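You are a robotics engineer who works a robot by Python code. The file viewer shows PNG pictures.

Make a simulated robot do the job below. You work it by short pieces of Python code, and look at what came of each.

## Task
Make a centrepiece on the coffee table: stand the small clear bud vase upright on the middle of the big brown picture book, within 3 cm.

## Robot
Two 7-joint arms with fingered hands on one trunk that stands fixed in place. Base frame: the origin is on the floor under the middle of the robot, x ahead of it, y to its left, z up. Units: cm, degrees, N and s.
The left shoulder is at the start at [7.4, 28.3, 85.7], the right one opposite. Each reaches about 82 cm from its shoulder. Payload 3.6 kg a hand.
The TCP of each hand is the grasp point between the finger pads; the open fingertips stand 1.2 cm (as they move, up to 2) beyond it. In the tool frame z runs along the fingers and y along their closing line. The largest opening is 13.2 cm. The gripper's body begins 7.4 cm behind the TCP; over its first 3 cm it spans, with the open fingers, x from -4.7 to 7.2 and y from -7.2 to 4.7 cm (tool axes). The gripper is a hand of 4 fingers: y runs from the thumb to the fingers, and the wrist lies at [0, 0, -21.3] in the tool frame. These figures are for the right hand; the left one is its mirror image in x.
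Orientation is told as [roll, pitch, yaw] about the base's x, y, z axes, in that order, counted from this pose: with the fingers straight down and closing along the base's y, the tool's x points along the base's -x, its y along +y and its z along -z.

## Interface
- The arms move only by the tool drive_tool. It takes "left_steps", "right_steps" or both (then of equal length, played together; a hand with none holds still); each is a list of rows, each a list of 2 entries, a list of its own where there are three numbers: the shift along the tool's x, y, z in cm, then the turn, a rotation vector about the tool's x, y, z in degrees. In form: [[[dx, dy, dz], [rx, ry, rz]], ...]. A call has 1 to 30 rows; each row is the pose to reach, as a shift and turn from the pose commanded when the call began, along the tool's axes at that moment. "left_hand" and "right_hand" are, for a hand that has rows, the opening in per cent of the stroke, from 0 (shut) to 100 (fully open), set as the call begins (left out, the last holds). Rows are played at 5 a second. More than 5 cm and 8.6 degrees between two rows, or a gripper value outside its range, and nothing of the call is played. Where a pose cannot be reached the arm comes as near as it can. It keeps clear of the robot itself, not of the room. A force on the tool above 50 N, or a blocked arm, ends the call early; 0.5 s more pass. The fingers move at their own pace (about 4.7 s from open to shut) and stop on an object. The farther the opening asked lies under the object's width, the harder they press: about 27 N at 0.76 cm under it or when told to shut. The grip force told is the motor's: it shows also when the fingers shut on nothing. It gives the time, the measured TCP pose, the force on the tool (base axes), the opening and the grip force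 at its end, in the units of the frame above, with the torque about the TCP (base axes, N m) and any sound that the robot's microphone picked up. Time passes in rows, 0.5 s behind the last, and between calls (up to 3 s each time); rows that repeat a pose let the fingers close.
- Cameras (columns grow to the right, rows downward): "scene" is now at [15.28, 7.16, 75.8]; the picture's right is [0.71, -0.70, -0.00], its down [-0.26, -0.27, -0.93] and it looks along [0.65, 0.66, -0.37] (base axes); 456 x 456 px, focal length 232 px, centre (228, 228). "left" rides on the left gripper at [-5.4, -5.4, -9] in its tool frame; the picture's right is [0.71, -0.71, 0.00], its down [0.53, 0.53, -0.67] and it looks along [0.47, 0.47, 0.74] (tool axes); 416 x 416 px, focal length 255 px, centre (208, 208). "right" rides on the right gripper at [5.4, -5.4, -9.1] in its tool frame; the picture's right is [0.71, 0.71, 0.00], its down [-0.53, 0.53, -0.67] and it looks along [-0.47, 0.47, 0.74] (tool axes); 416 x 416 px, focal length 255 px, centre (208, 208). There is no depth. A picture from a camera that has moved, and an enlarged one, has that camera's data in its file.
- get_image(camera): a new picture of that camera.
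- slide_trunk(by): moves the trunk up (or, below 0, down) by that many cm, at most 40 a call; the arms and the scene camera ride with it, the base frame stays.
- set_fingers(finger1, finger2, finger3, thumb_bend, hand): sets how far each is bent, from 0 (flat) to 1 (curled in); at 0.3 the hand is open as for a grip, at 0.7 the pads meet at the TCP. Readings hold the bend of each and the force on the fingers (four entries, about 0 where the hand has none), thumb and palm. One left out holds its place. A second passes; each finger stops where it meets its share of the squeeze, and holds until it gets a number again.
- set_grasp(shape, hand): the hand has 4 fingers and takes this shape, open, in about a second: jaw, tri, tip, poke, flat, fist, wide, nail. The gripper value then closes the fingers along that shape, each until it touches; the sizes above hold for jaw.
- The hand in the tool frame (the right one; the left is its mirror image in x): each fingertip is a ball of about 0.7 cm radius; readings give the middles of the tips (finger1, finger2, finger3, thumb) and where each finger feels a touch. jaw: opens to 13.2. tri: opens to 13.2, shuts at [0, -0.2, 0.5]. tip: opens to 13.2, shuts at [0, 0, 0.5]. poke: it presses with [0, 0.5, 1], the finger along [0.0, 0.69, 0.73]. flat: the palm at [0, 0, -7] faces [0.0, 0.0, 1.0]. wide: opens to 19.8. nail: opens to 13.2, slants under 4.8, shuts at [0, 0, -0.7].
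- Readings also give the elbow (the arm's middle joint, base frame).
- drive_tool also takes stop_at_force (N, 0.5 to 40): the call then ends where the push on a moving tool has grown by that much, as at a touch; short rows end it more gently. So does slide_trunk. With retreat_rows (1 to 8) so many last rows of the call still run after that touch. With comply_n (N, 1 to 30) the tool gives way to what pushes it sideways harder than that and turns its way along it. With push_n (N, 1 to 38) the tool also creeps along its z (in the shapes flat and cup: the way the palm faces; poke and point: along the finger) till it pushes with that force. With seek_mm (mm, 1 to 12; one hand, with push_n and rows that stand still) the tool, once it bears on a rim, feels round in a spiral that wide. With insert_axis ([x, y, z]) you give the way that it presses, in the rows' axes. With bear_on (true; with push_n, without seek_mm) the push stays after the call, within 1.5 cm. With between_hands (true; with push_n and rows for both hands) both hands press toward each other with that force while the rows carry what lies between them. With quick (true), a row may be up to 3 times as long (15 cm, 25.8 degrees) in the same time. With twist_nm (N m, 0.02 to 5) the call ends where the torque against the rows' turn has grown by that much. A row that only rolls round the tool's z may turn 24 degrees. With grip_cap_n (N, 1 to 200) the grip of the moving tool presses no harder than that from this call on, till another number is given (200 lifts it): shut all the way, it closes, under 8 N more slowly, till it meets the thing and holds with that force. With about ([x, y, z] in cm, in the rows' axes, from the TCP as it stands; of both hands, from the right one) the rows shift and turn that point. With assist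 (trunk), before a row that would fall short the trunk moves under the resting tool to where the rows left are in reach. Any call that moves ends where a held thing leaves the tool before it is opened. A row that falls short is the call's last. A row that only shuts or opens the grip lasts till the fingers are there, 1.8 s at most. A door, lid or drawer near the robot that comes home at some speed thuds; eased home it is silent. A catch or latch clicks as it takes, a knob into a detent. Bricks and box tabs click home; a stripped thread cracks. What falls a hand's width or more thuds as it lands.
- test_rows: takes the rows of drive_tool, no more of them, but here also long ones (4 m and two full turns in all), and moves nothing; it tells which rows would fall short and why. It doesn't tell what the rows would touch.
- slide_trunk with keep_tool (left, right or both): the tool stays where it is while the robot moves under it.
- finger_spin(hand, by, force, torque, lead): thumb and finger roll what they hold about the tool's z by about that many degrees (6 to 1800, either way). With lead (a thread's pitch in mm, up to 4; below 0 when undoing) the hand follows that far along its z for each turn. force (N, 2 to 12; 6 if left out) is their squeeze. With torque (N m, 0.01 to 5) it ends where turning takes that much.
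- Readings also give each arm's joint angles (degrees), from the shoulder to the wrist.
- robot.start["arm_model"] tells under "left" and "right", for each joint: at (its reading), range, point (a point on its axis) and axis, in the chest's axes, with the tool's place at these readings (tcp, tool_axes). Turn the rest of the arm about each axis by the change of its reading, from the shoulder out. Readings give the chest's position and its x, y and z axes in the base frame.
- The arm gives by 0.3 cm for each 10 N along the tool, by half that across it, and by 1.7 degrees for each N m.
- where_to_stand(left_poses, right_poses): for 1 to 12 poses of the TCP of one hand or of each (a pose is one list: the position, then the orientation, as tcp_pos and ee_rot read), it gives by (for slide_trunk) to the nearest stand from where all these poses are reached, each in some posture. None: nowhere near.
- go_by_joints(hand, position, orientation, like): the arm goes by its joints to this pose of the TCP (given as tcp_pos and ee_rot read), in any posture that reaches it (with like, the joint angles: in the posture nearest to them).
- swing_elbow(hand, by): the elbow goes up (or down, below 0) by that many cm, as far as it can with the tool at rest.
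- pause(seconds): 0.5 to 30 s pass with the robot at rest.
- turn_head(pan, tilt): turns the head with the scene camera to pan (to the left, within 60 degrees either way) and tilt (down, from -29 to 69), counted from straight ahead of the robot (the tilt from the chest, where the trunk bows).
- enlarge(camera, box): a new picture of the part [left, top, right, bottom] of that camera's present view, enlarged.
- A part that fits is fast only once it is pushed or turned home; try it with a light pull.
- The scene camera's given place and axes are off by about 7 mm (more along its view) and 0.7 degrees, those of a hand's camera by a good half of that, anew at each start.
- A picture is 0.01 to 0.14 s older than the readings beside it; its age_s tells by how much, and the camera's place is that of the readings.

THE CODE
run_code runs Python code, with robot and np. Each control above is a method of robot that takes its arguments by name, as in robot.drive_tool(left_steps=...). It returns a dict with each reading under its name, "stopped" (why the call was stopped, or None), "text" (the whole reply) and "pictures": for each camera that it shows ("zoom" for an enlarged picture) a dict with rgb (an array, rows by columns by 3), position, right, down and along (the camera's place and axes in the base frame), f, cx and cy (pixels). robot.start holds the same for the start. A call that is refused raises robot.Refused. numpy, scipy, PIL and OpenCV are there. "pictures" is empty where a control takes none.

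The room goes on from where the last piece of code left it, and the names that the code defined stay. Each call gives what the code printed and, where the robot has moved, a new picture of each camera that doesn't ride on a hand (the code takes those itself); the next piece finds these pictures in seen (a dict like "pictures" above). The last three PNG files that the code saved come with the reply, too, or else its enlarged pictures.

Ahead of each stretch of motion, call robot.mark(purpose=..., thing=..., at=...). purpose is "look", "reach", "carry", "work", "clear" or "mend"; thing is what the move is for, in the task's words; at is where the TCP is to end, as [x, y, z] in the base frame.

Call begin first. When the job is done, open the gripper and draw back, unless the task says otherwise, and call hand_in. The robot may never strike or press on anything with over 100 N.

Request:
begin()

```text
The code runs in /workdir/runs/start0.
time_s: 0.0
left_tcp_pos: [34.67, 48.06, 66.24]
left_ee_rot: [0.0, 0.1, 0.0]
left_contact_force: [0.5, 0.7, 0.4]
left_wrist_torque: [0.02, 0.03, 0.02]
left_width: 13.18
left_grasp_force: 0.0
left_shape: jaw
left_bend: [0.3, 0.3, 0.3, 0.3]
left_finger forces: [0.1, 0.1, 0.0, 0.0, 0.1, 0.0]
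left_fingertips: [[-7.32, 0.0, 0.39], [-0.01, 7.3, 0.46], [7.32, -0.05, 0.48], [0.0, -7.3, 0.47]]
left_joint angles: [-3.7, 82.9, 27.2, 123.3, 89.1, -100.3, 119.4]
left_elbow: [8.28, 59.22, 82.43]
right_tcp_pos: [41.48, 5.97, 63.94]
right_ee_rot: [-0.1, 0.1, 0.0]
right_contact_force: [-0.1, 0.3, -0.2]
right_wrist_torque: [0.0, 0.01, 0.0]
right_width: 13.19
right_grasp_force: 0.0
right_shape: jaw
right_bend: [0.3, 0.3, 0.3, 0.3]
right_finger forces: [0.1, 0.0, 0.1, 0.1, 0.0, 0.0]
right_fingertips: [[7.15, -0.03, 0.54], [-0.03, 7.21, 0.45], [-7.2, -0.02, 0.45], [0.03, -7.26, 0.49]]
right_joint angles: [98.0, 16.1, -68.4, 91.6, 82.2, -95.2, 4.4]
right_elbow: [40.64, -22.85, 83.23]
trunk travel left (down, up): [-13.7, 53.8]
chest position: [5.69, 0.03, 85.91]
chest axes: [[0.9642, 0.0, -0.2653], [0.0, 1.0, -0.0001], [0.2653, 0.0001, 0.9642]]
head pan, tilt: [45.4, 21.9]
at 0 s; pictures: scene
```

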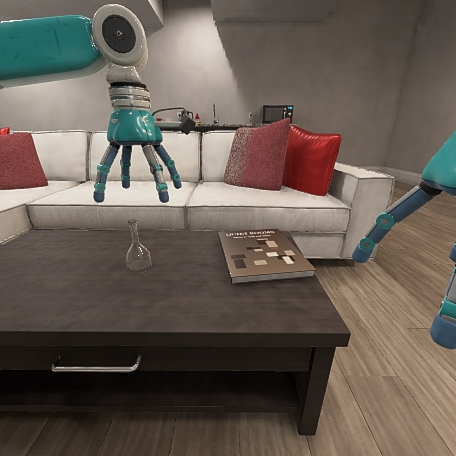

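```python
from PIL import Image
import json
print({k:v for k,v in robot.start.items() if k not in('pictures','text')})
def info(p): return {k:v for k,v in p.items() if k!='rgb'}
P0=robot.start['pictures']['scene'];print(info(P0))
z1=robot.enlarge(camera='scene',box=[100,205,180,285])['pictures']['zoom']
z2=robot.enlarge(camera='scene',box=[205,195,325,315])['pictures']['zoom']
L0=robot.get_image(camera='left')['pictures']['left']
R0=robot.get_image(camera='right')['pictures']['right']
for n,p in [('z1',z1),('z2',z2)]:
    print(n,info(p),p['rgb'].shape);Image.fromarray(p['rgb']).save(n+'.png')
print(info(L0),info(R0))
Image.fromarray(np.hstack([L0['rgb'],R0['rgb']])).resize((1664,832)).save('h.png')
```

```text
{'stopped': None, 'time_s': 0.0, 'left_tcp_pos': [34.67, 48.06, 66.24], 'left_ee_rot': [0.0, 0.1, 0.0], 'left_contact_force': [0.5, 0.7, 0.4], 'left_wrist_torque': [0.02, 0.03, 0.02], 'left_width': 13.18, 'left_grasp_force': 0.0, 'left_shape': 'jaw', 'left_bend': [0.3, 0.3, 0.3, 0.3], 'left_finger forces': [0.1, 0.1, 0.0, 0.0, 0.1, 0.0], 'left_fingertips': [[-7.32, 0.0, 0.39], [-0.01, 7.3, 0.46], [7.32, -0.05, 0.48], [0.0, -7.3, 0.47]], 'left_joint angles': [-3.7, 82.9, 27.2, 123.3, 89.1, -100.3, 119.4], 'left_elbow': [8.28, 59.22, 82.43], 'right_tcp_pos': [41.48, 5.97, 63.94], 'right_ee_rot': [-0.1, 0.1, 0.0], 'right_contact_force': [-0.1, 0.3, -0.2], 'right_wrist_torque': [0.0, 0.01, 0.0], 'right_width': 13.19, 'right_grasp_force': 0.0, 'right_shape': 'jaw', 'right_bend': [0.3, 0.3, 0.3, 0.3], 'right_finger forces': [0.1, 0.0, 0.1, 0.1, 0.0, 0.0], 'right_fingertips': [[7.15, -0.03, 0.54], [-0.03, 7.21, 0.45], [-7.2, -0.02, 0.45], [0.03, -7.26, 0.49]], 'right_joint angles': [98.0, 16.1, -68.4, 91.6, 82.2, -95.2, 4.4], 'right_elbow': [40.64, -22.85, 83.23], 'trunk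 travel left (down, up)': [-13.7, 53.8], 'chest position': [5.69, 0.03, 85.91], 'chest axes': [[0.9642, 0.0, -0.2653], [0.0, 1.0, -0.0001], [0.2653, 0.0001, 0.9642]], 'head pan, tilt': [45.4, 21.9], 'arm_model': {'left': {'at': [-3.74, 82.92, 27.21, 123.26, 89.12, -100.33, 119.38], 'range': [[-66.0, 170.0], [-23.0, 147.0], [-147.0, 147.0], [2.0, 144.0], [-164.0, 164.0], [-115.0, 115.0], [-172.0, 172.0]], 'point': [[1.88, 21.45, 0.13], [1.75, 28.25, 0.13], [1.5, 37.54, -1.01], [3.58, 59.42, -2.52], [12.16, 57.51, 1.51], [27.42, 48.07, 9.34], [28.87, 48.07, 4.04]], 'axis': [[0.0003, -0.9553, -0.2956], [0.9979, 0.0193, -0.0614], [0.0267, -0.9921, 0.1223], [0.4042, -0.1012, -0.9091], [-0.7792, 0.4824, -0.4002], [-0.4728, -0.8715, -0.1301], [-0.2651, -0.0001, 0.9642]], 'slides': [False, False, False, False, False, False, False], 'tcp': [33.06, 48.07, -11.18], 'tool_axes': [[-0.9642, -0.0003, -0.2651], [-0.0003, 1.0, 0.0], [0.2651, 0.0001, -0.9642]]}, 'right': {'at': [98.05, 16.09, -68.38, 91.62, 82.18, -95.23, 4.41], 'range': [[-66.0, 170.0], [-23.0, 147.0], [-147.0, 147.0], [2.0, 144.0], [-164.0, 164.0], [-115.0, 115.0], [-172.0, 172.0]], 'point': [[1.88, -21.46, 0.13], [3.87, -27.59, 2.32], [13.13, -27.03, 3.53], [34.55, -22.83, 6.55], [36.53, -13.42, 7.56], [34.63, 6.03, 8.88], [36.08, 6.03, 3.58]], 'axis': [[-0.0003, -0.9554, 0.2955], [0.1409, -0.2925, -0.9458], [0.9898, 0.0597, 0.129], [-0.1241, -0.0796, 0.9891], [-0.0973, 0.993, 0.0677], [0.9614, 0.0762, 0.2644], [0.2651, -0.0001, -0.9642]], 'slides': [False, False, False, False, False, False, False], 'tcp': [40.27, 6.03, -11.64], 'tool_axes': [[-0.9642, 0.0007, -0.2651], [0.0007, 1.0, 0.0001], [0.2651, -0.0001, -0.9642]]}}}
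{'position': array([15.28,  7.16, 75.8 ]), 'right': array([ 7.121e-01, -7.021e-01, -6.000e-04]), 'down': array([-0.2627, -0.2656, -0.9276]), 'along': array([ 0.651 ,  0.6607, -0.3736]), 'f': 232.2, 'cx': 228.0, 'cy': 228.0, 'age_s': 0.05}
z1 {'position': array([15.28,  7.16, 75.8 ]), 'right': array([ 7.121e-01, -7.021e-01, -6.000e-04]), 'down': array([-0.2627, -0.2656, -0.9276]), 'along': array([ 0.651 ,  0.6607, -0.3736]), 'f': 1323.8, 'cx': 729.6, 'cy': 131.1, 'age_s': 0.05} (456, 456, 3)
z2 {'position': array([15.28,  7.16, 75.8 ]), 'right': array([ 7.121e-01, -7.021e-01, -6.000e-04]), 'down': array([-0.2627, -0.2656, -0.9276]), 'along': array([ 0.651 ,  0.6607, -0.3736]), 'f': 882.5, 'cx': 87.4, 'cy': 125.4, 'age_s': 0.05} (456, 456, 3)
{'position': array([40.04, 42.67, 75.62]), 'right': array([-0.7062, -0.708 ,  0.0008]), 'down': array([-0.5251,  0.5246,  0.6701]), 'along': array([-0.4749,  0.4727, -0.7423]), 'f': 254.7, 'cx': 208.0, 'cy': 208.0, 'age_s': 0.05} {'position': array([36.11,  0.63, 72.91]), 'right': array([-7.066e-01,  7.076e-01, -6.000e-04]), 'down': array([0.5269, 0.5267, 0.6671]), 'along': array([ 0.4724,  0.471 , -0.745 ]), 'f': 254.7, 'cx': 208.0, 'cy': 208.0, 'age_s': 0.034}
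at 0 s; pictures: z1.png, z2.png, h.png
```

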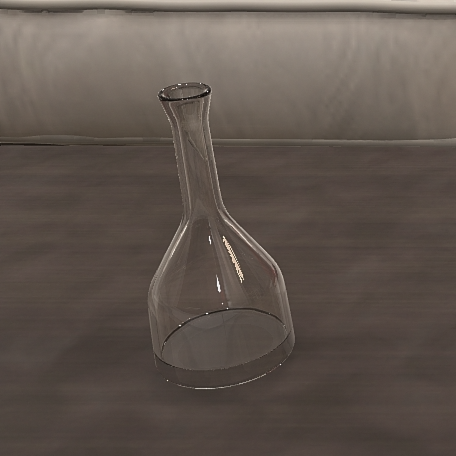

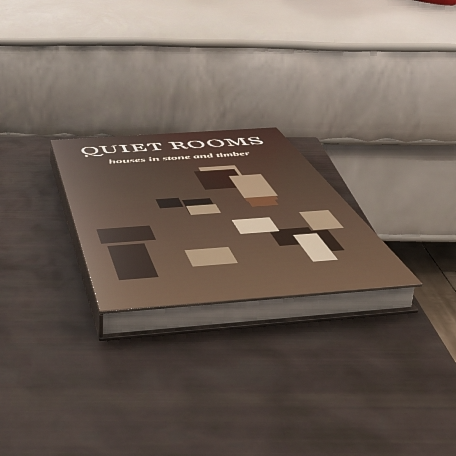

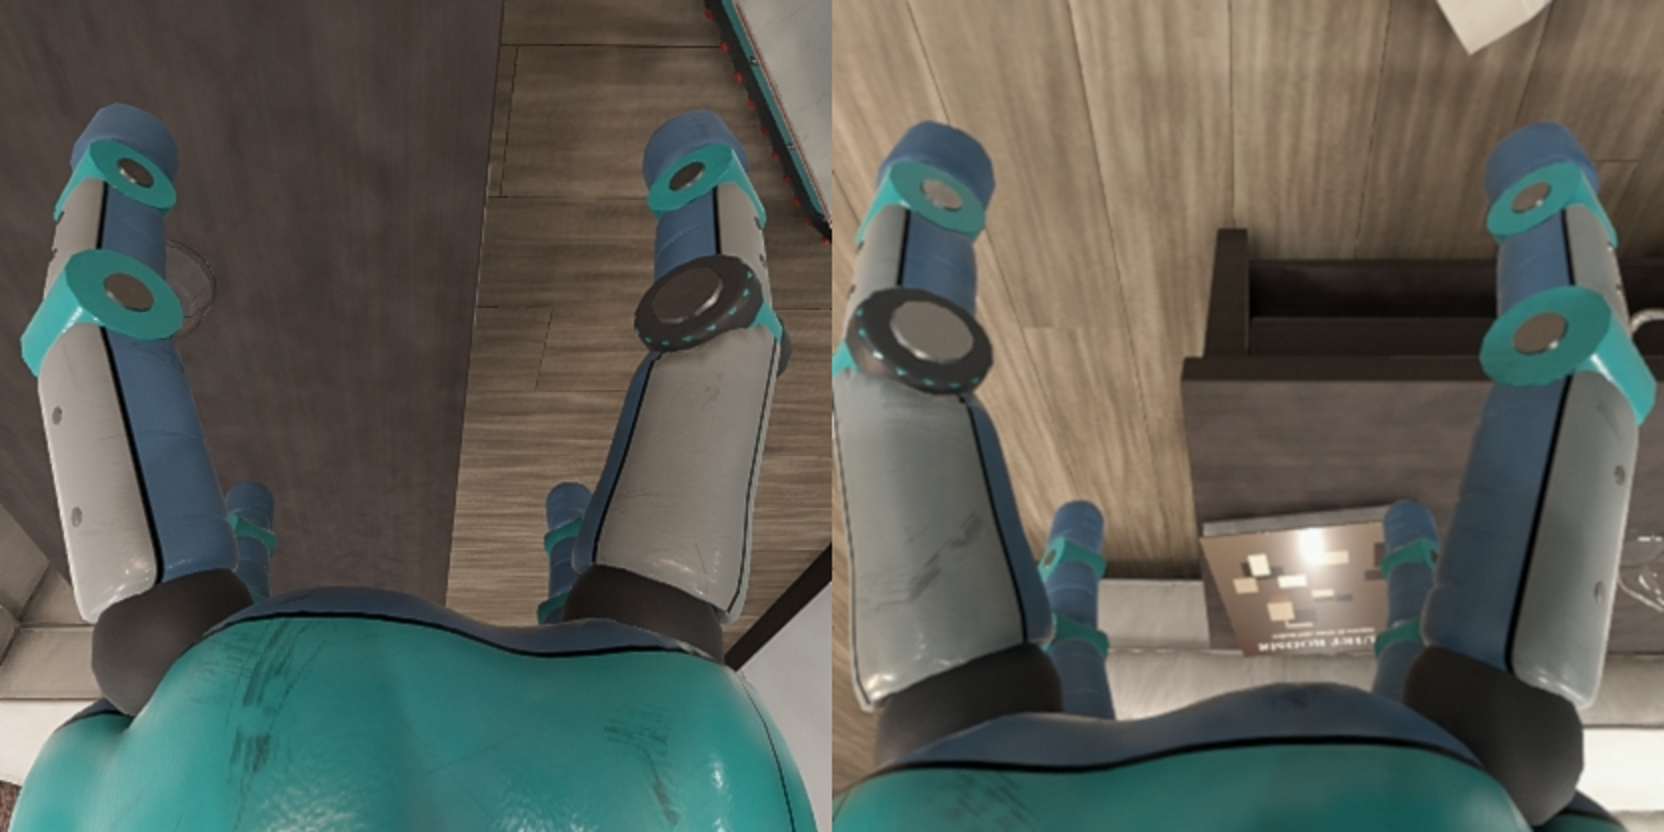

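```python
z3=robot.enlarge(camera='right',box=[165,220,295,350])['pictures']['zoom']
z4=robot.enlarge(camera='right',box=[346,250,416,320])['pictures']['zoom']
z5=robot.enlarge(camera='left',box=[55,105,135,185])['pictures']['zoom']
for n,p in [('z3',z3),('z4',z4),('z5',z5)]:
    print(n,info(p),p['rgb'].shape);Image.fromarray(p['rgb']).resize((832,832),Image.LANCZOS).save(n+'.png')
```

```text
z3 {'position': array([36.11,  0.63, 72.91]), 'right': array([-7.066e-01,  7.076e-01, -6.000e-04]), 'down': array([0.5269, 0.5267, 0.6671]), 'along': array([ 0.4724,  0.471 , -0.745 ]), 'f': 815.0, 'cx': 137.6, 'cy': -38.4, 'age_s': 0.034} (416, 416, 3)
z4 {'position': array([36.11,  0.63, 72.91]), 'right': array([-7.066e-01,  7.076e-01, -6.000e-04]), 'down': array([0.5269, 0.5267, 0.6671]), 'along': array([ 0.4724,  0.471 , -0.745 ]), 'f': 1513.6, 'cx': -820.1, 'cy': -249.6, 'age_s': 0.034} (416, 416, 3)
z5 {'position': array([40.04, 42.67, 75.62]), 'right': array([-0.7062, -0.708 ,  0.0008]), 'down': array([-0.5251,  0.5246,  0.6701]), 'along': array([-0.4749,  0.4727, -0.7423]), 'f': 1324.4, 'cx': 795.6, 'cy': 535.6, 'age_s': 0.05} (416, 416, 3)
at 0 s; pictures: z3.png, z4.png, z5.png
```

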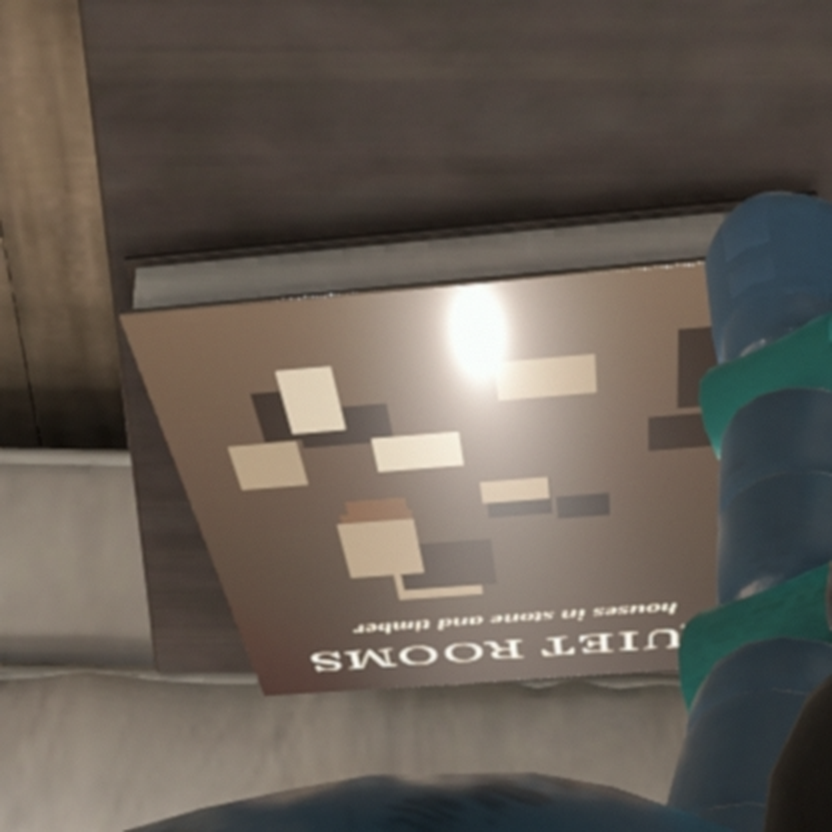

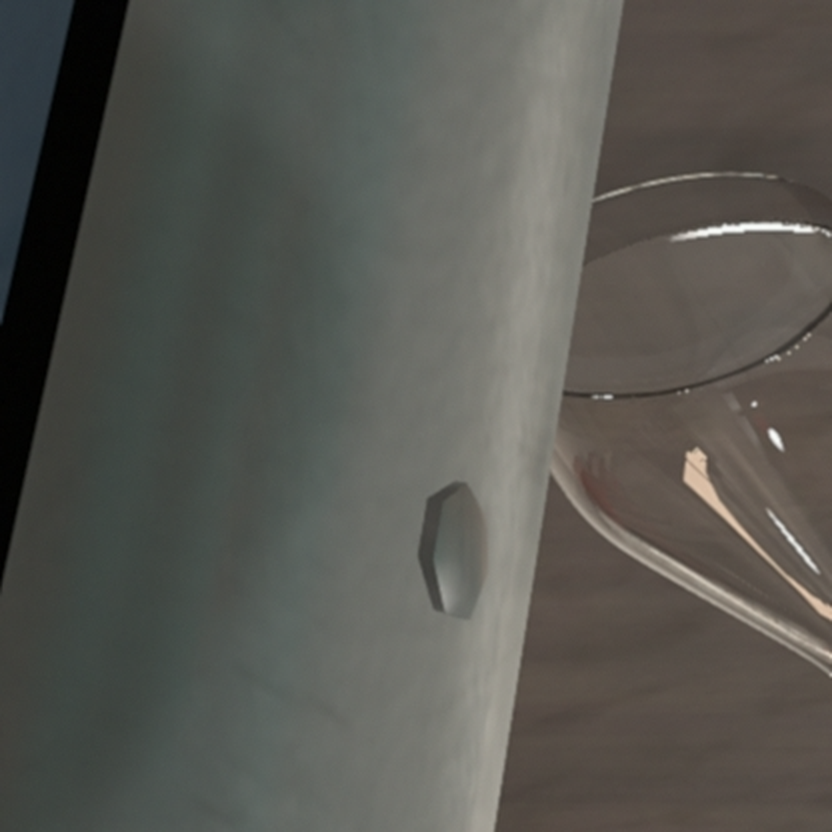

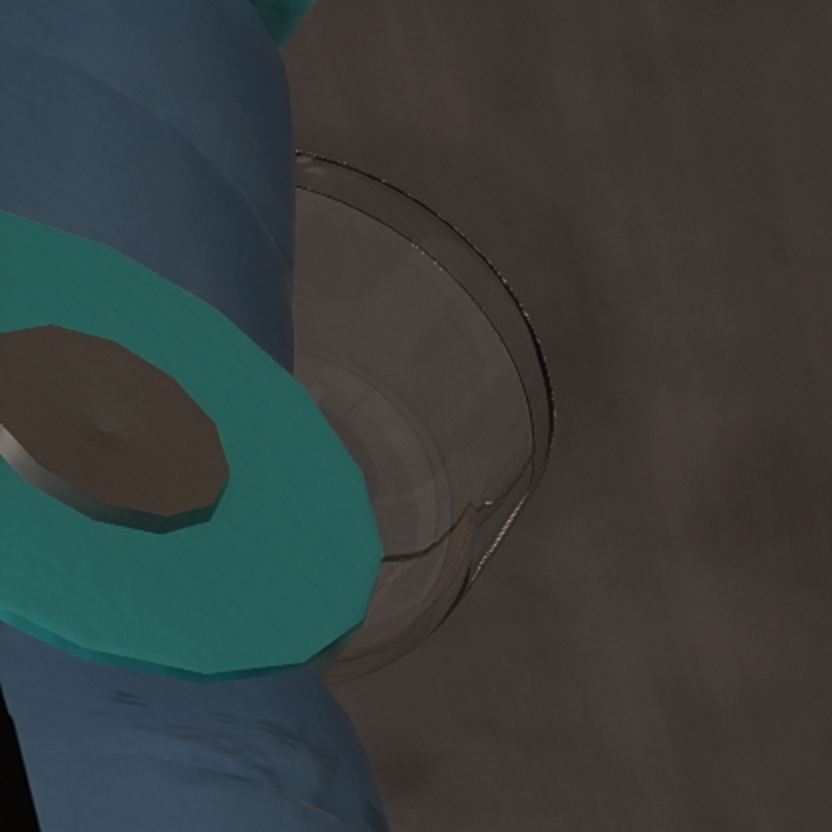

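```python
def ray(p,u,v):
    d=p['along']+p['right']*(u-p['cx'])/p['f']+p['down']*(v-p['cy'])/p['f'];return np.array(p['position']),d/np.linalg.norm(d)
def tri(*rs):
    A=np.zeros((3,3));b=np.zeros(3)
    for o,d in rs:
        M=np.eye(3)-np.outer(d,d);A+=M;b+=M@o
    x=np.linalg.solve(A,b)
    return x.round(2),[round(float(np.linalg.norm(np.cross(x-o,d))),2) for o,d in rs]
def onz(p,u,v,z):
    o,d=ray(p,u,v);return o+d*(z-o[2])/d[2]
def proj(p,X):
    X=np.asarray(X,float)-p['position'];return np.stack([p['cx']+p['f']*(X@p['right'])/(X@p['along']),p['cy']+p['f']*(X@p['down'])/(X@p['along'])],-1)
pairs={'nearR top':((422,285),(121,315)),'farR top':((276,127),(264,695)),'nearR bot':((418,310),(125,260)),
'white a':((338,260),(276,371)),'white b':((312,262),(331,366)),'w2':((279,231),(372,439)),'w2b':((232,220),(464,465)),'beige':((193,266),(595,354))}
for k,(a,b) in pairs.items(): print(k,tri(ray(z2,*a),ray(z3,b[0]/2,b[1]/2)))
print('table corner',tri(ray(P0,350,333),ray(R0,(1182-832)/2,378/2)))
print('vase inner bottom',tri(ray(z1,224,341),ray(z4,690/2,312/2)))
for z in (40,41,42,43,44,45):
    print(z,onz(z1,224,341,z).round(1),onz(z4,345,156,z).round(1), [onz(z5,u/2,v/2,z).round(1) for u,v in [(297,186),(440,265),(533,440),(385,560)]])
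```

```text
nearR top (array([73.41, 30.3 , 39.96]), [0.2, 0.2])
farR top (array([92.71, 56.37, 39.54]), [0.05, 0.05])
nearR bot (array([73.42, 30.28, 37.69]), [0.16, 0.16])
white a (array([72.24, 36.68, 39.85]), [0.14, 0.14])
white b (array([70.94, 38.21, 39.55]), [0.13, 0.13])
w2 (array([73.21, 42.84, 39.63]), [0.1, 0.1])
w2b (array([72.06, 46.89, 39.56]), [0.08, 0.08])
beige (array([63.86, 44.58, 39.42]), [0.1, 0.1])
table corner (array([59.5 , 15.68, 37.26]), [0.2, 0.2])
vase inner bottom (array([40.45, 73.27, 37.16]), [0.15, 0.15])
40 [38.5 68.2 40. ] [40.2 67.8 40. ] [array([41.7, 66.4, 40. ]), array([39.7, 66. , 40. ]), array([37.4, 67.6, 40. ]), array([37.9, 71. , 40. ])]
41 [37.8 66.5 41. ] [40.  65.8 41. ] [array([41.7, 65.7, 41. ]), array([39.7, 65.4, 41. ]), array([37.4, 66.9, 41. ]), array([38. , 70.2, 41. ])]
42 [37.2 64.7 42. ] [39.9 63.7 42. ] [array([41.6, 65. , 42. ]), array([39.8, 64.7, 42. ]), array([37.5, 66.2, 42. ]), array([38. , 69.4, 42. ])]
43 [36.5 63.  43. ] [39.8 61.7 43. ] [array([41.6, 64.4, 43. ]), array([39.8, 64.1, 43. ]), array([37.6, 65.5, 43. ]), array([38.1, 68.6, 43. ])]
44 [35.9 61.3 44. ] [39.7 59.6 44. ] [array([41.5, 63.7, 44. ]), array([39.8, 63.4, 44. ]), array([37.7, 64.8, 44. ]), array([38.2, 67.8, 44. ])]
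45 [35.2 59.6 45. ] [39.5 57.6 45. ] [array([41.5, 63. , 45. ]), array([39.8, 62.7, 45. ]), array([37.7, 64.1, 45. ]), array([38.2, 67. , 45. ])]
at 0 s; pictures: none, as the robot has not moved
```

```python
from scipy.optimize import least_squares
pts={'s':(z1,[(160,352),(168,335),(182,323),(200,314),(222,309),(245,308),(268,313),(283,323),(287,335),(275,349),(258,360),(235,368),(215,371),(190,371),(170,365)],1),
'r':(z4,[(565,394),(620,397),(690,389),(770,360),(825,315),(790,228),(730,230),(675,238),(600,259)],2),
'l':(z5,[(297,186),(350,206),(400,236),(440,266),(490,322),(520,380),(533,440),(528,480)],2)}
def circ(P):
    A=np.c_[2*P[:,0],2*P[:,1],np.ones(len(P))];s=np.linalg.lstsq(A,(P[:,:2]**2).sum(1),rcond=None)[0]
    return s[:2].round(2),round(np.sqrt(s[2]+s[0]**2+s[1]**2),2)
for z in (36.5,37,37.5,38,38.5,39):
    print(z,{k:circ(np.array([onz(p,u/s,v/s,z) for u,v in q])) for k,(p,q,s) in pts.items()})
# profile from the scene
for z0 in (37.5,38.2):
    c,r=circ(np.array([onz(z1,u,v,z0) for u,v in pts['s'][1]]))
    ax=(np.array([c[0],c[1],0]),np.array([0,0,1.]))
    for a,b in [((158,96),(211,90)),((170,122),(208,116)),((177,165),(214,160)),((184,212),(224,207)),((168,250),(255,242)),((149,295),(283,276)),((154,362),(295,338))]:
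        xa,ra=tri(ax,ray(z1,*a));xb,rb=tri(ax,ray(z1,*b));print(z0,xa[2],xb[2],2*ra[0],2*rb[0])
for z in (39.6,):
    C=np.array([onz(z2,u,v,z) for u,v in [(50,139),(276,127),(422,285),(99,311)]]);print(C.round(1),C.mean(0),np.linalg.norm(C-np.roll(C,1,0),axis=1))
```

```text
36.5 {'s': (array([40.87, 74.4 ]), np.float64(3.49)), 'r': (array([40.85, 74.9 ]), np.float64(3.24)), 'l': (array([40.2 , 71.94]), np.float64(3.64))}
37 {'s': (array([40.54, 73.55]), np.float64(3.45)), 'r': (array([40.78, 73.88]), np.float64(3.2)), 'l': (array([40.2 , 71.57]), np.float64(3.59))}
37.5 {'s': (array([40.22, 72.69]), np.float64(3.4)), 'r': (array([40.72, 72.86]), np.float64(3.15)), 'l': (array([40.2 , 71.19]), np.float64(3.55))}
38 {'s': (array([39.89, 71.83]), np.float64(3.36)), 'r': (array([40.65, 71.84]), np.float64(3.11)), 'l': (array([40.2 , 70.82]), np.float64(3.5))}
38.5 {'s': (array([39.56, 70.98]), np.float64(3.32)), 'r': (array([40.59, 70.82]), np.float64(3.06)), 'l': (array([40.19, 70.44]), np.float64(3.45))}
39 {'s': (array([39.24, 70.12]), np.float64(3.27)), 'r': (array([40.52, 69.8 ]), np.float64(3.02)), 'l': (array([40.19, 70.07]), np.float64(3.41))}
37.5 52.11 52.06 1.2 1.34
37.5 50.62 50.66 0.86 1.0
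37.5 48.2 48.17 0.88 0.96
37.5 45.48 45.39 0.92 1.08
37.5 43.46 43.06 2.02 2.36
37.5 41.07 40.75 3.32 3.56
37.5 37.01 36.74 3.7 3.72
38.2 52.55 52.5 1.18 1.32
38.2 51.08 51.12 0.84 0.98
38.2 48.7 48.67 0.86 0.94
38.2 46.03 45.95 0.9 1.06
38.2 44.05 43.66 1.98 2.32
38.2 41.71 41.39 3.26 3.5
38.2 37.72 37.46 3.62 3.66
[[72.8 71.2 39.6]
 [92.7 56.4 39.6]
 [73.7 30.3 39.6]
 [53.8 45.1 39.6]] [73.24743478 50.74119797 39.6       ] [32.34624228 24.78993409 32.243297   24.74661073]
at 0 s; pictures: none, as the robot has not moved
```

```python
from scipy.spatial.transform import Rotation as Rot
B=np.diag([-1.,1,-1])
def R_of(e): return Rot.from_euler('xyz',e,degrees=True).as_matrix()@B
def e_of(R): return Rot.from_matrix(R@B).as_euler('xyz',degrees=True)
for tilt in (0,10,20,30,40,60,75,90):
    for yaw in (20,):
        r=robot.where_to_stand(left_poses=[[73.2,50.7,51.5,0,-tilt,yaw],[73.2,50.7,55,0,-tilt,yaw]])
        print(tilt,yaw,R_of([0,-tilt,yaw])[:,2].round(2),r['text'])
z6=robot.enlarge(camera='scene',box=[80,100,190,210])['pictures']['zoom']
z7=robot.enlarge(camera='scene',box=[296,190,456,350])['pictures']['zoom']
for n,p in [('z6',z6),('z7',z7)]:
    Image.fromarray(p['rgb']).resize((832,832),Image.LANCZOS).save(n+'.png')
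```

```text
0 20 [ 0.  0. -1.] by: None
10 20 [ 0.16  0.06 -0.98] by: None
20 20 [ 0.32  0.12 -0.94] by: None
30 20 [ 0.47  0.17 -0.87] by: -10.0
40 20 [ 0.6   0.22 -0.77] by: -10.0
60 20 [ 0.81  0.3  -0.5 ] by: -10.0
75 20 [ 0.91  0.33 -0.26] by: -10.0
90 20 [ 0.94  0.34 -0.  ] by: -10.0
at 0 s; pictures: scene, z6.png, z7.png
```

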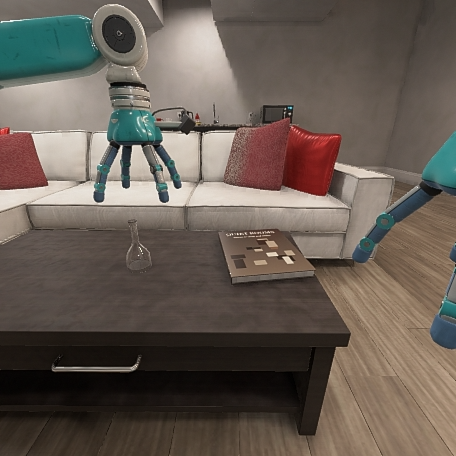

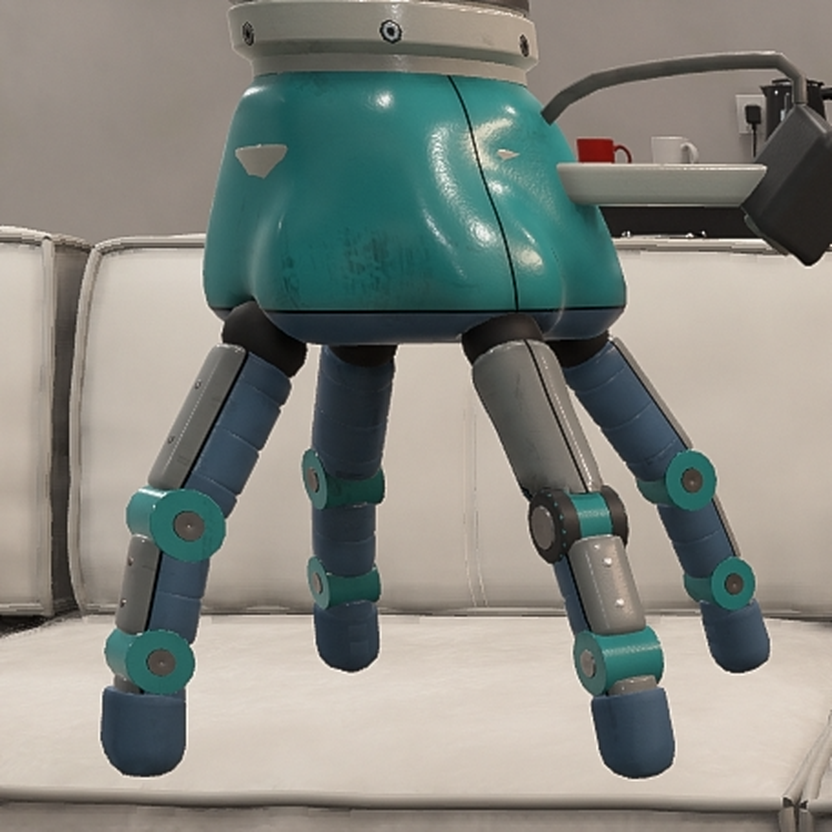

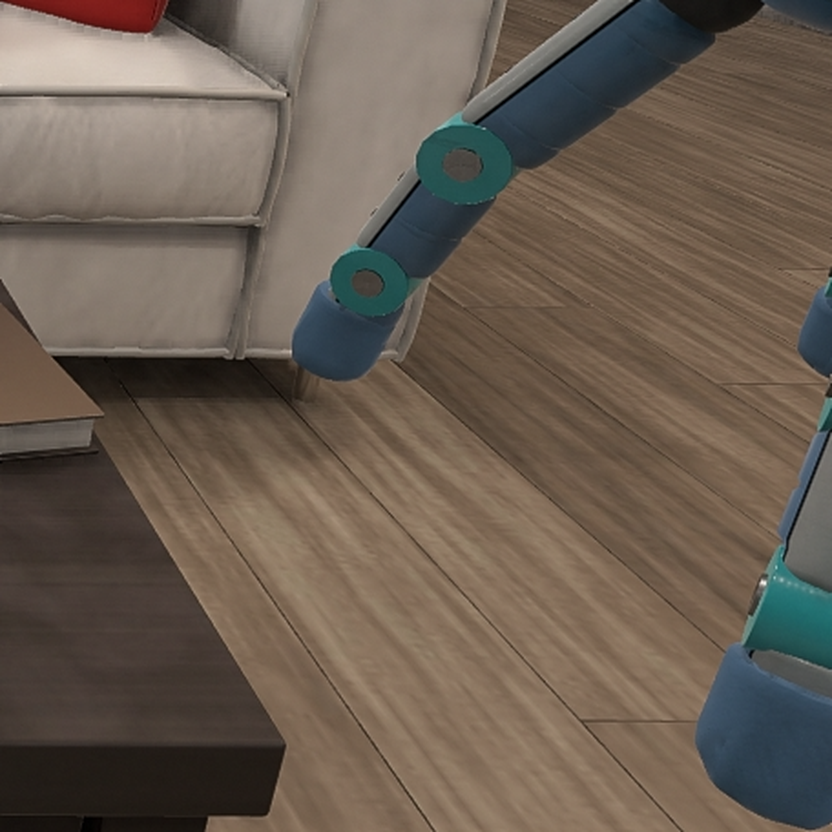

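```python
from scipy.spatial.transform import Slerp
G=np.array([40.1,70.7,49.6]);eG=[0,-45,45];RG=R_of(eG)
pre=G-10*RG[:,2]
eP=[0,-45,20];RP=R_of(eP)
poses=[list(pre)+eG,list(G)+eG,list(G+[0,0,7])+eG,[73.2,50.7,56.5]+eP,[73.2,50.7,51.5]+eP,[74.5,51.7,51.5]+eP]
poses=[[float(x) for x in p] for p in poses]
print(robot.where_to_stand(left_poses=poses)['text'])
for p in poses: print(np.round(p,1),robot.where_to_stand(left_poses=[p])['text'])
def rows_from(p0,R0,path):
    return [[[float(x) for x in R0.T@(np.array(p)-p0)],[float(x) for x in Rot.from_matrix(R0.T@R).as_rotvec(degrees=True)]] for p,R in path]
def ease(n):
    t=np.arange(1,n+1)/n;return 0.5-0.5*np.cos(np.pi*t)
def line(p0,R0,p1,R1,n):
    s=Slerp([0,1],Rot.from_matrix([R0,R1]));return [(p0+(np.array(p1)-p0)*t,s(min(t,1)).as_matrix()) for t in ease(n)]
def pose(r): return np.array(r['left_tcp_pos']),R_of(r['left_ee_rot'])
p0,Rr=pose(robot.start)
print(robot.test_rows(left_steps=rows_from(p0,Rr,[(np.array(p[:3]),R_of(p[3:])) for p in poses]))['text'])
```

```text
by: -10.0
[ 35.1  65.7  56.7   0.  -45.   45. ] by: 0.0
[ 40.1  70.7  49.6   0.  -45.   45. ] by: 0.0
[ 40.1  70.7  56.6   0.  -45.   45. ] by: 0.0
[ 73.2  50.7  56.5   0.  -45.   20. ] by: -10.0
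[ 73.2  50.7  51.5   0.  -45.   20. ] by: -10.0
[ 74.5  51.7  51.5   0.  -45.   20. ] by: -10.0
every row is in reach
left fingertips at the last pose, as now bent (base frame): [[79.6, 53.6, 56.5], [72.2, 58.7, 51.4], [69.9, 50.1, 46.2], [77.2, 45.0, 51.4]]
at 0 s; pictures: scene
```

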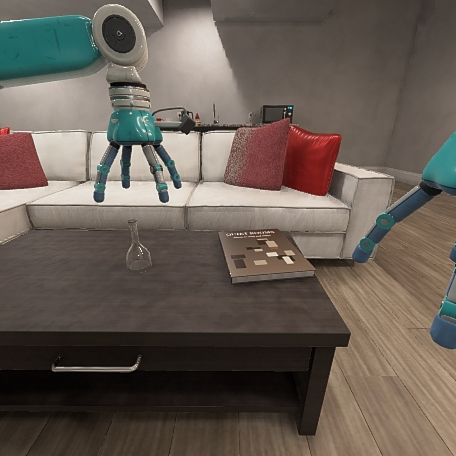

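```python
for tilt in (45,55):
  for d in (0,2,4,6,8):
    pp=[(pre,R_of([0,-tilt,45])),(G,R_of([0,-tilt,45])),(np.array([73.2+d*.94,50.7+d*.34,56]),R_of([0,-tilt,20])),(np.array([73.2+d*.94,50.7+d*.34,51]),R_of([0,-tilt,20]))]
    print(tilt,d,robot.test_rows(left_steps=rows_from(p0,Rr,pp))['text'].split('left fingertips')[0])
```

```text
45 0 every row is in reach

45 2 every row is in reach

45 4 every row is in reach

45 6 left hand would fall short: row 4 (row 4: the arm is stretched; short by 4.0 cm and 0.0 degrees; the last pose is in reach with the trunk moved by -5.0 cm; with assist the robot looks for a place from which the rows are in reach)

45 8 left hand would fall short: row 3, 4 (row 3: the arm is stretched; short by 2.6 cm and 1.0 degrees; the last pose is in reach with the trunk moved by -10.0 cm; with assist the robot looks for a place from which the rows are in reach)

55 0 every row is in reach

55 2 every row is in reach

55 4 every row is in reach

55 6 left hand would fall short: row 4 (row 4: the arm is stretched; short by 0.5 cm and 0.0 degrees; the last pose is in reach with the trunk moved by -10.0 cm; with assist the robot looks for a place from which the rows are in reach)

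55 8 left hand would fall short: row 3, 4 (row 3: the arm is stretched; short by 0.5 cm and 0.0 degrees; the last pose is in reach with the trunk moved by -5.0 cm; with assist the robot looks for a place from which the rows are in reach)
at 0 s; pictures: scene
```

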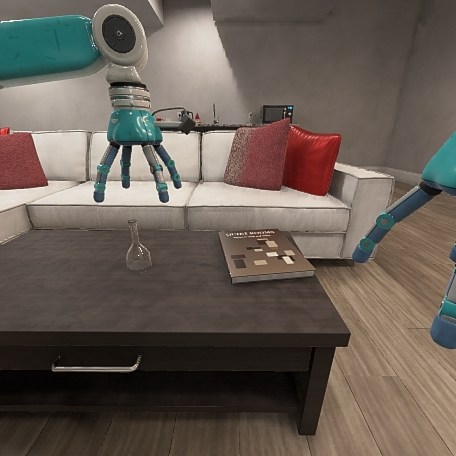

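```python
robot.mark(purpose='reach',thing='small clear bud vase',at=[float(x) for x in G])
r=robot.slide_trunk(by=-10);print(r['text'])
r=robot.set_grasp(shape='tip',hand='left');print(r['text'])
p0,Rr=pose(r)
path=line(p0,Rr,pre,RG,13)
print(robot.test_rows(left_steps=rows_from(p0,Rr,path+[(G,RG)]))['text'])
```

```text
time_s: 1.8
left_tcp_pos: [34.66, 48.03, 56.31]
left_ee_rot: [0.0, 0.1, 0.0]
left_contact_force: [0.1, -0.2, 0.4]
left_wrist_torque: [0.03, -0.01, 0.0]
left_width: 13.18
left_grasp_force: 0.0
left_shape: jaw
left_bend: [0.3, 0.3, 0.3, 0.3]
left_finger forces: [0.1, 0.0, 0.0, 0.1, 0.1, 0.0]
left_fingertips: [[-7.32, 0.0, 0.39], [-0.01, 7.3, 0.46], [7.32, -0.05, 0.48], [0.0, -7.3, 0.47]]
left_joint angles: [-6.3, 77.5, 41.4, 128.4, 88.7, -104.5, 119.3]
left_elbow: [8.85, 59.1, 70.91]
right_tcp_pos: [41.47, 5.96, 54.0]
right_ee_rot: [0.0, 0.2, 0.0]
right_contact_force: [0.0, -0.3, -0.5]
right_wrist_torque: [-0.01, 0.02, 0.04]
right_width: 13.19
right_grasp_force: 0.0
right_shape: jaw
right_bend: [0.3, 0.3, 0.3, 0.3]
right_finger forces: [0.0, 0.0, 0.0, 0.0, 0.0, 0.1]
right_fingertips: [[7.15, -0.03, 0.54], [-0.03, 7.21, 0.45], [-7.2, -0.02, 0.45], [0.03, -7.26, 0.49]]
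right_joint angles: [97.6, 14.0, -59.0, 97.8, 73.8, -107.0, 8.5]
right_elbow: [42.99, -21.83, 68.0]
trunk travel left (down, up): [-3.7, 63.8]
chest position: [8.68, -0.01, 75.92]
chest axes: [[0.9115, -0.0001, -0.4114], [0.0, 1.0, -0.0001], [0.4114, 0.0001, 0.9115]]
head pan, tilt: [45.4, 21.9]
time_s: 2.7
left_tcp_pos: [34.67, 48.03, 56.26]
left_ee_rot: [0.0, 0.2, 0.0]
left_contact_force: [-0.6, -0.4, 0.4]
left_wrist_torque: [-0.02, -0.02, 0.02]
left_width: 13.18
left_grasp_force: 0.1
left_shape: tip
left_bend: [0.07, 0.3, 0.07, 0.24]
left_finger forces: [0.0, 0.0, 0.0, 0.0, 0.0, 0.0]
left_fingertips: [[-9.53, 0.0, -0.83], [-0.01, 7.3, 0.46], [9.47, 0.02, -0.83], [0.0, -7.3, 0.47]]
left_joint angles: [-6.3, 77.5, 41.3, 128.3, 88.6, -104.5, 119.3]
left_elbow: [8.85, 59.1, 70.91]
right_tcp_pos: [41.4, 6.06, 53.87]
right_ee_rot: [0.1, 0.3, -0.2]
right_contact_force: [0.4, 0.2, 0.1]
right_wrist_torque: [0.0, 0.03, -0.02]
right_width: 13.19
right_grasp_force: 0.1
right_shape: jaw
right_bend: [0.3, 0.3, 0.3, 0.3]
right_finger forces: [0.0, 0.1, 0.0, 0.0, 0.1, 0.0]
right_fingertips: [[7.15, -0.03, 0.54], [-0.03, 7.21, 0.45], [-7.2, -0.02, 0.45], [0.03, -7.26, 0.49]]
right_joint angles: [97.5, 14.0, -59.1, 97.7, 73.8, -107.0, 8.5]
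right_elbow: [42.62, -21.91, 67.55]
trunk travel left (down, up): [-3.7, 63.8]
chest position: [8.68, -0.01, 75.91]
chest axes: [[0.9114, -0.0001, -0.4115], [0.0, 1.0, -0.0001], [0.4115, 0.0001, 0.9114]]
head pan, tilt: [45.4, 21.9]
every row is in reach
left fingertips at the last pose, as now bent (base frame): [[44.3, 75.1, 57.1], [35.1, 76.2, 49.4], [34.9, 65.6, 43.6], [45.4, 65.8, 49.4]]
at 3 s; pictures: scene
```

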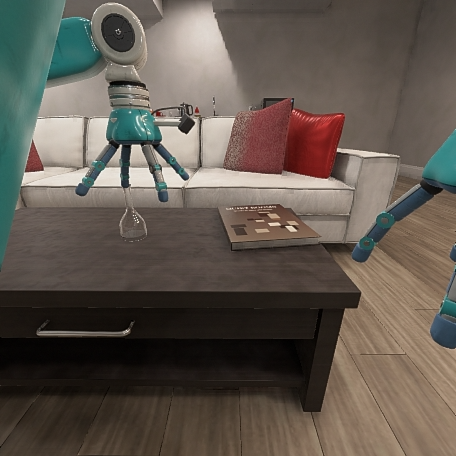

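```python
def vase_d(X,c=np.array([40.1,70.7]),z0=37.5):
    zs=np.linspace(0,15.3,80);rs=np.interp(zs,[0,4,6.3,8.4,13.6,15.3],[3.65,3.4,2.15,1,.92,1.27])
    return np.min(np.hypot(np.linalg.norm(X[:2]-c)-rs,X[2]-z0-zs))
tips=np.array(r['left_fingertips'])
cl=min(vase_d(p+R@t) for p,R in path for t in tips);print(cl)
assert cl>3
def brief(r):
    print('stopped:',r['stopped'],{k:v for k,v in r.items() if k.startswith('left') or k in('time_s','chest position') or 'sound' in k})
r=robot.drive_tool(left_steps=rows_from(p0,Rr,path),left_hand=50);brief(r)
L1=robot.get_image(camera='left')['pictures']['left']
Image.fromarray(L1['rgb']).resize((832,832),Image.LANCZOS).save('L1.png')
u,v=proj(L1,[40.1,70.7,47]);print(u,v)
za=robot.enlarge(camera='left',box=[int(u-75),int(v-75),int(u+75),int(v+75)])['pictures']['zoom']
S1=robot.get_image(camera='scene')['pictures']['scene']
u,v=proj(S1,[40.1,70.7,46])
zb=robot.enlarge(camera='scene',box=[int(u-40),int(v-40),int(u+40),int(v+40)])['pictures']['zoom']
def save2(p,n): Image.fromarray(p['rgb']).resize((p['rgb'].shape[1]*2,p['rgb'].shape[0]*2),Image.LANCZOS).save(n+'.png')
save2(za,'za');save2(zb,'zb')
```

```text
9.074822100523534
stopped: None {'time_s': 6.3, 'left_tcp_pos': [34.87, 65.78, 56.68], 'left_ee_rot': [-0.1, -44.8, 45.1], 'left_contact_force': [0.7, -0.6, -0.1], 'left_wrist_torque': [0.03, 0.04, 0.02], 'left_width': 6.59, 'left_grasp_force': 0.0, 'left_shape': 'tip', 'left_bend': [0.06, 0.5, 0.06, 0.5], 'left_finger forces': [0.1, 0.1, 0.0, 0.0, 0.1, 0.1], 'left_fingertips': [[-9.53, 0.0, -0.83], [-0.11, 3.92, 0.53], [9.4, 0.01, -0.8], [-0.03, -4.01, 0.51]], 'left_joint angles': [-16.2, 48.3, 54.8, 130.0, 40.9, -80.7, 132.0], 'left_elbow': [-2.77, 52.75, 61.08], "left joints allow a turn about the tool's z of": [340.0, -240.0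], 'chest position': [8.67, -0.01, 75.93]}
224.68611417064832 120.56731694703741
at 6 s; pictures: scene, L1.png, za.png, zb.png
```

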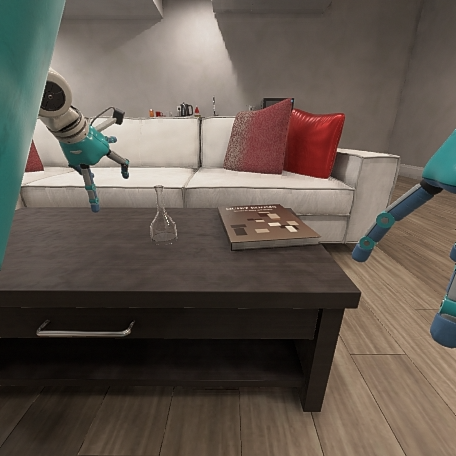

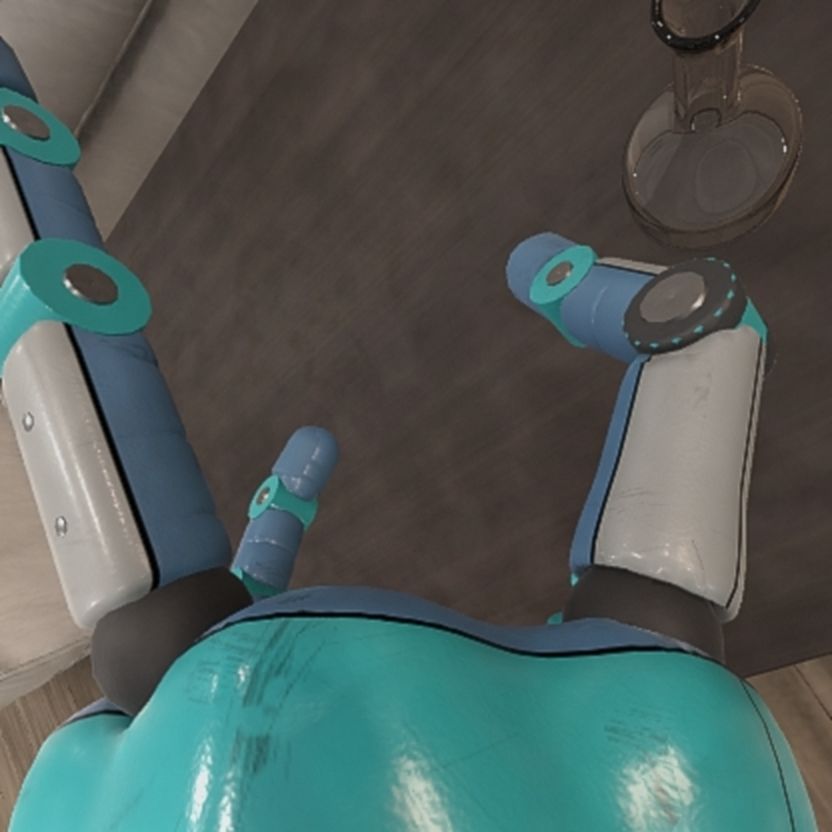

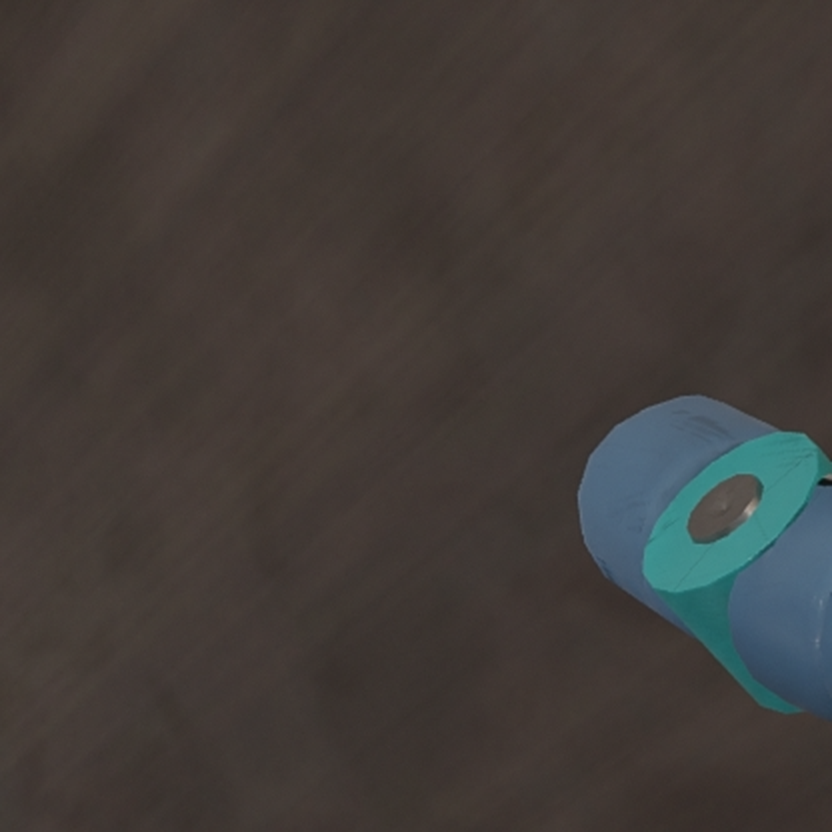

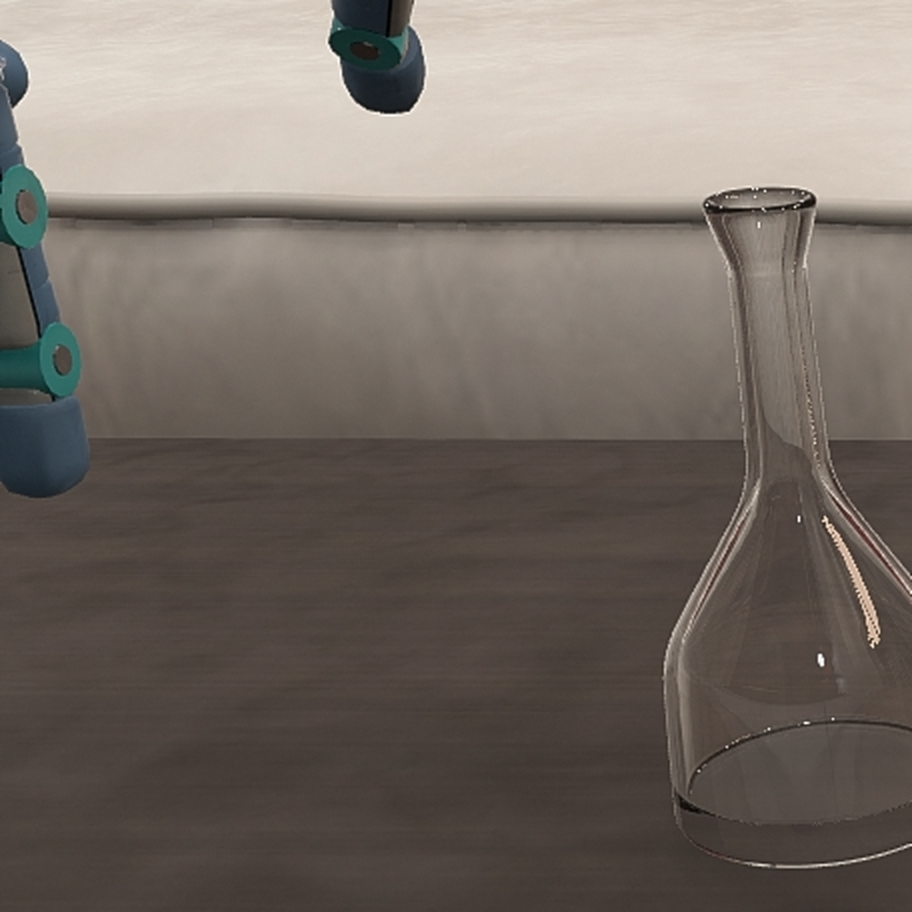

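```python
print(r['text'])
za=robot.enlarge(camera='left',box=[286,0,416,130])['pictures']['zoom']
zb=robot.enlarge(camera='scene',box=[123,175,203,255])['pictures']['zoom']
R1=robot.get_image(camera='right')['pictures']['right']
save2(za,'za');save2(zb,'zb');save2(R1,'R1')
print(info(za),info(zb))
```

```text
time_s: 6.3
left_tcp_pos: [34.87, 65.78, 56.68]
left_ee_rot: [-0.1, -44.8, 45.1]
left_contact_force: [0.7, -0.6, -0.1]
left_wrist_torque: [0.03, 0.04, 0.02]
left_width: 6.59
left_grasp_force: 0.0
left_shape: tip
left_bend: [0.06, 0.5, 0.06, 0.5]
left_finger forces: [0.1, 0.1, 0.0, 0.0, 0.1, 0.1]
left_fingertips: [[-9.53, 0.0, -0.83], [-0.11, 3.92, 0.53], [9.4, 0.01, -0.8], [-0.03, -4.01, 0.51]]
left_joint angles: [-16.2, 48.3, 54.8, 130.0, 40.9, -80.7, 132.0]
left_elbow: [-2.77, 52.75, 61.08]
right_tcp_pos: [41.45, 6.07, 53.88]
right_ee_rot: [0.1, 0.3, -0.2]
right_contact_force: [-0.3, 0.1, -0.6]
right_wrist_torque: [0.01, -0.05, -0.01]
right_width: 13.19
right_grasp_force: 0.0
right_shape: jaw
right_bend: [0.3, 0.3, 0.3, 0.3]
right_finger forces: [0.0, 0.0, 0.0, 0.0, 0.1, 0.0]
right_fingertips: [[7.15, -0.03, 0.54], [-0.03, 7.21, 0.45], [-7.2, -0.02, 0.45], [0.03, -7.26, 0.49]]
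right_joint angles: [97.6, 14.0, -59.0, 97.6, 73.8, -106.9, 8.3]
right_elbow: [42.62, -21.91, 67.55]
left joints allow a turn about the tool's z of: [340.0, -240.0]
trunk travel left (down, up): [-3.7, 63.8]
chest position: [8.67, -0.01, 75.93]
chest axes: [[0.9116, 0.0, -0.4111], [0.0, 1.0, -0.0001], [0.4111, 0.0001, 0.9116]]
head pan, tilt: [45.4, 21.9]
{'position': array([37.  , 60.12, 67.08]), 'right': array([ 0.1489, -0.8545, -0.4978]), 'down': array([-0.9687, -0.2273,  0.1004]), 'along': array([-0.1989,  0.4673, -0.8615]), 'f': 815.0, 'cx': -249.6, 'cy': 665.6, 'age_s': 0.044} {'position': array([15.39,  7.15, 65.68]), 'right': array([ 7.121e-01, -7.020e-01, -6.000e-04]), 'down': array([-0.2627, -0.2656, -0.9276]), 'along': array([ 0.651 ,  0.6607, -0.3736]), 'f': 1323.8, 'cx': 598.5, 'cy': 302.1, 'age_s': 0.043}
at 6 s; pictures: za.png, zb.png, R1.png
```

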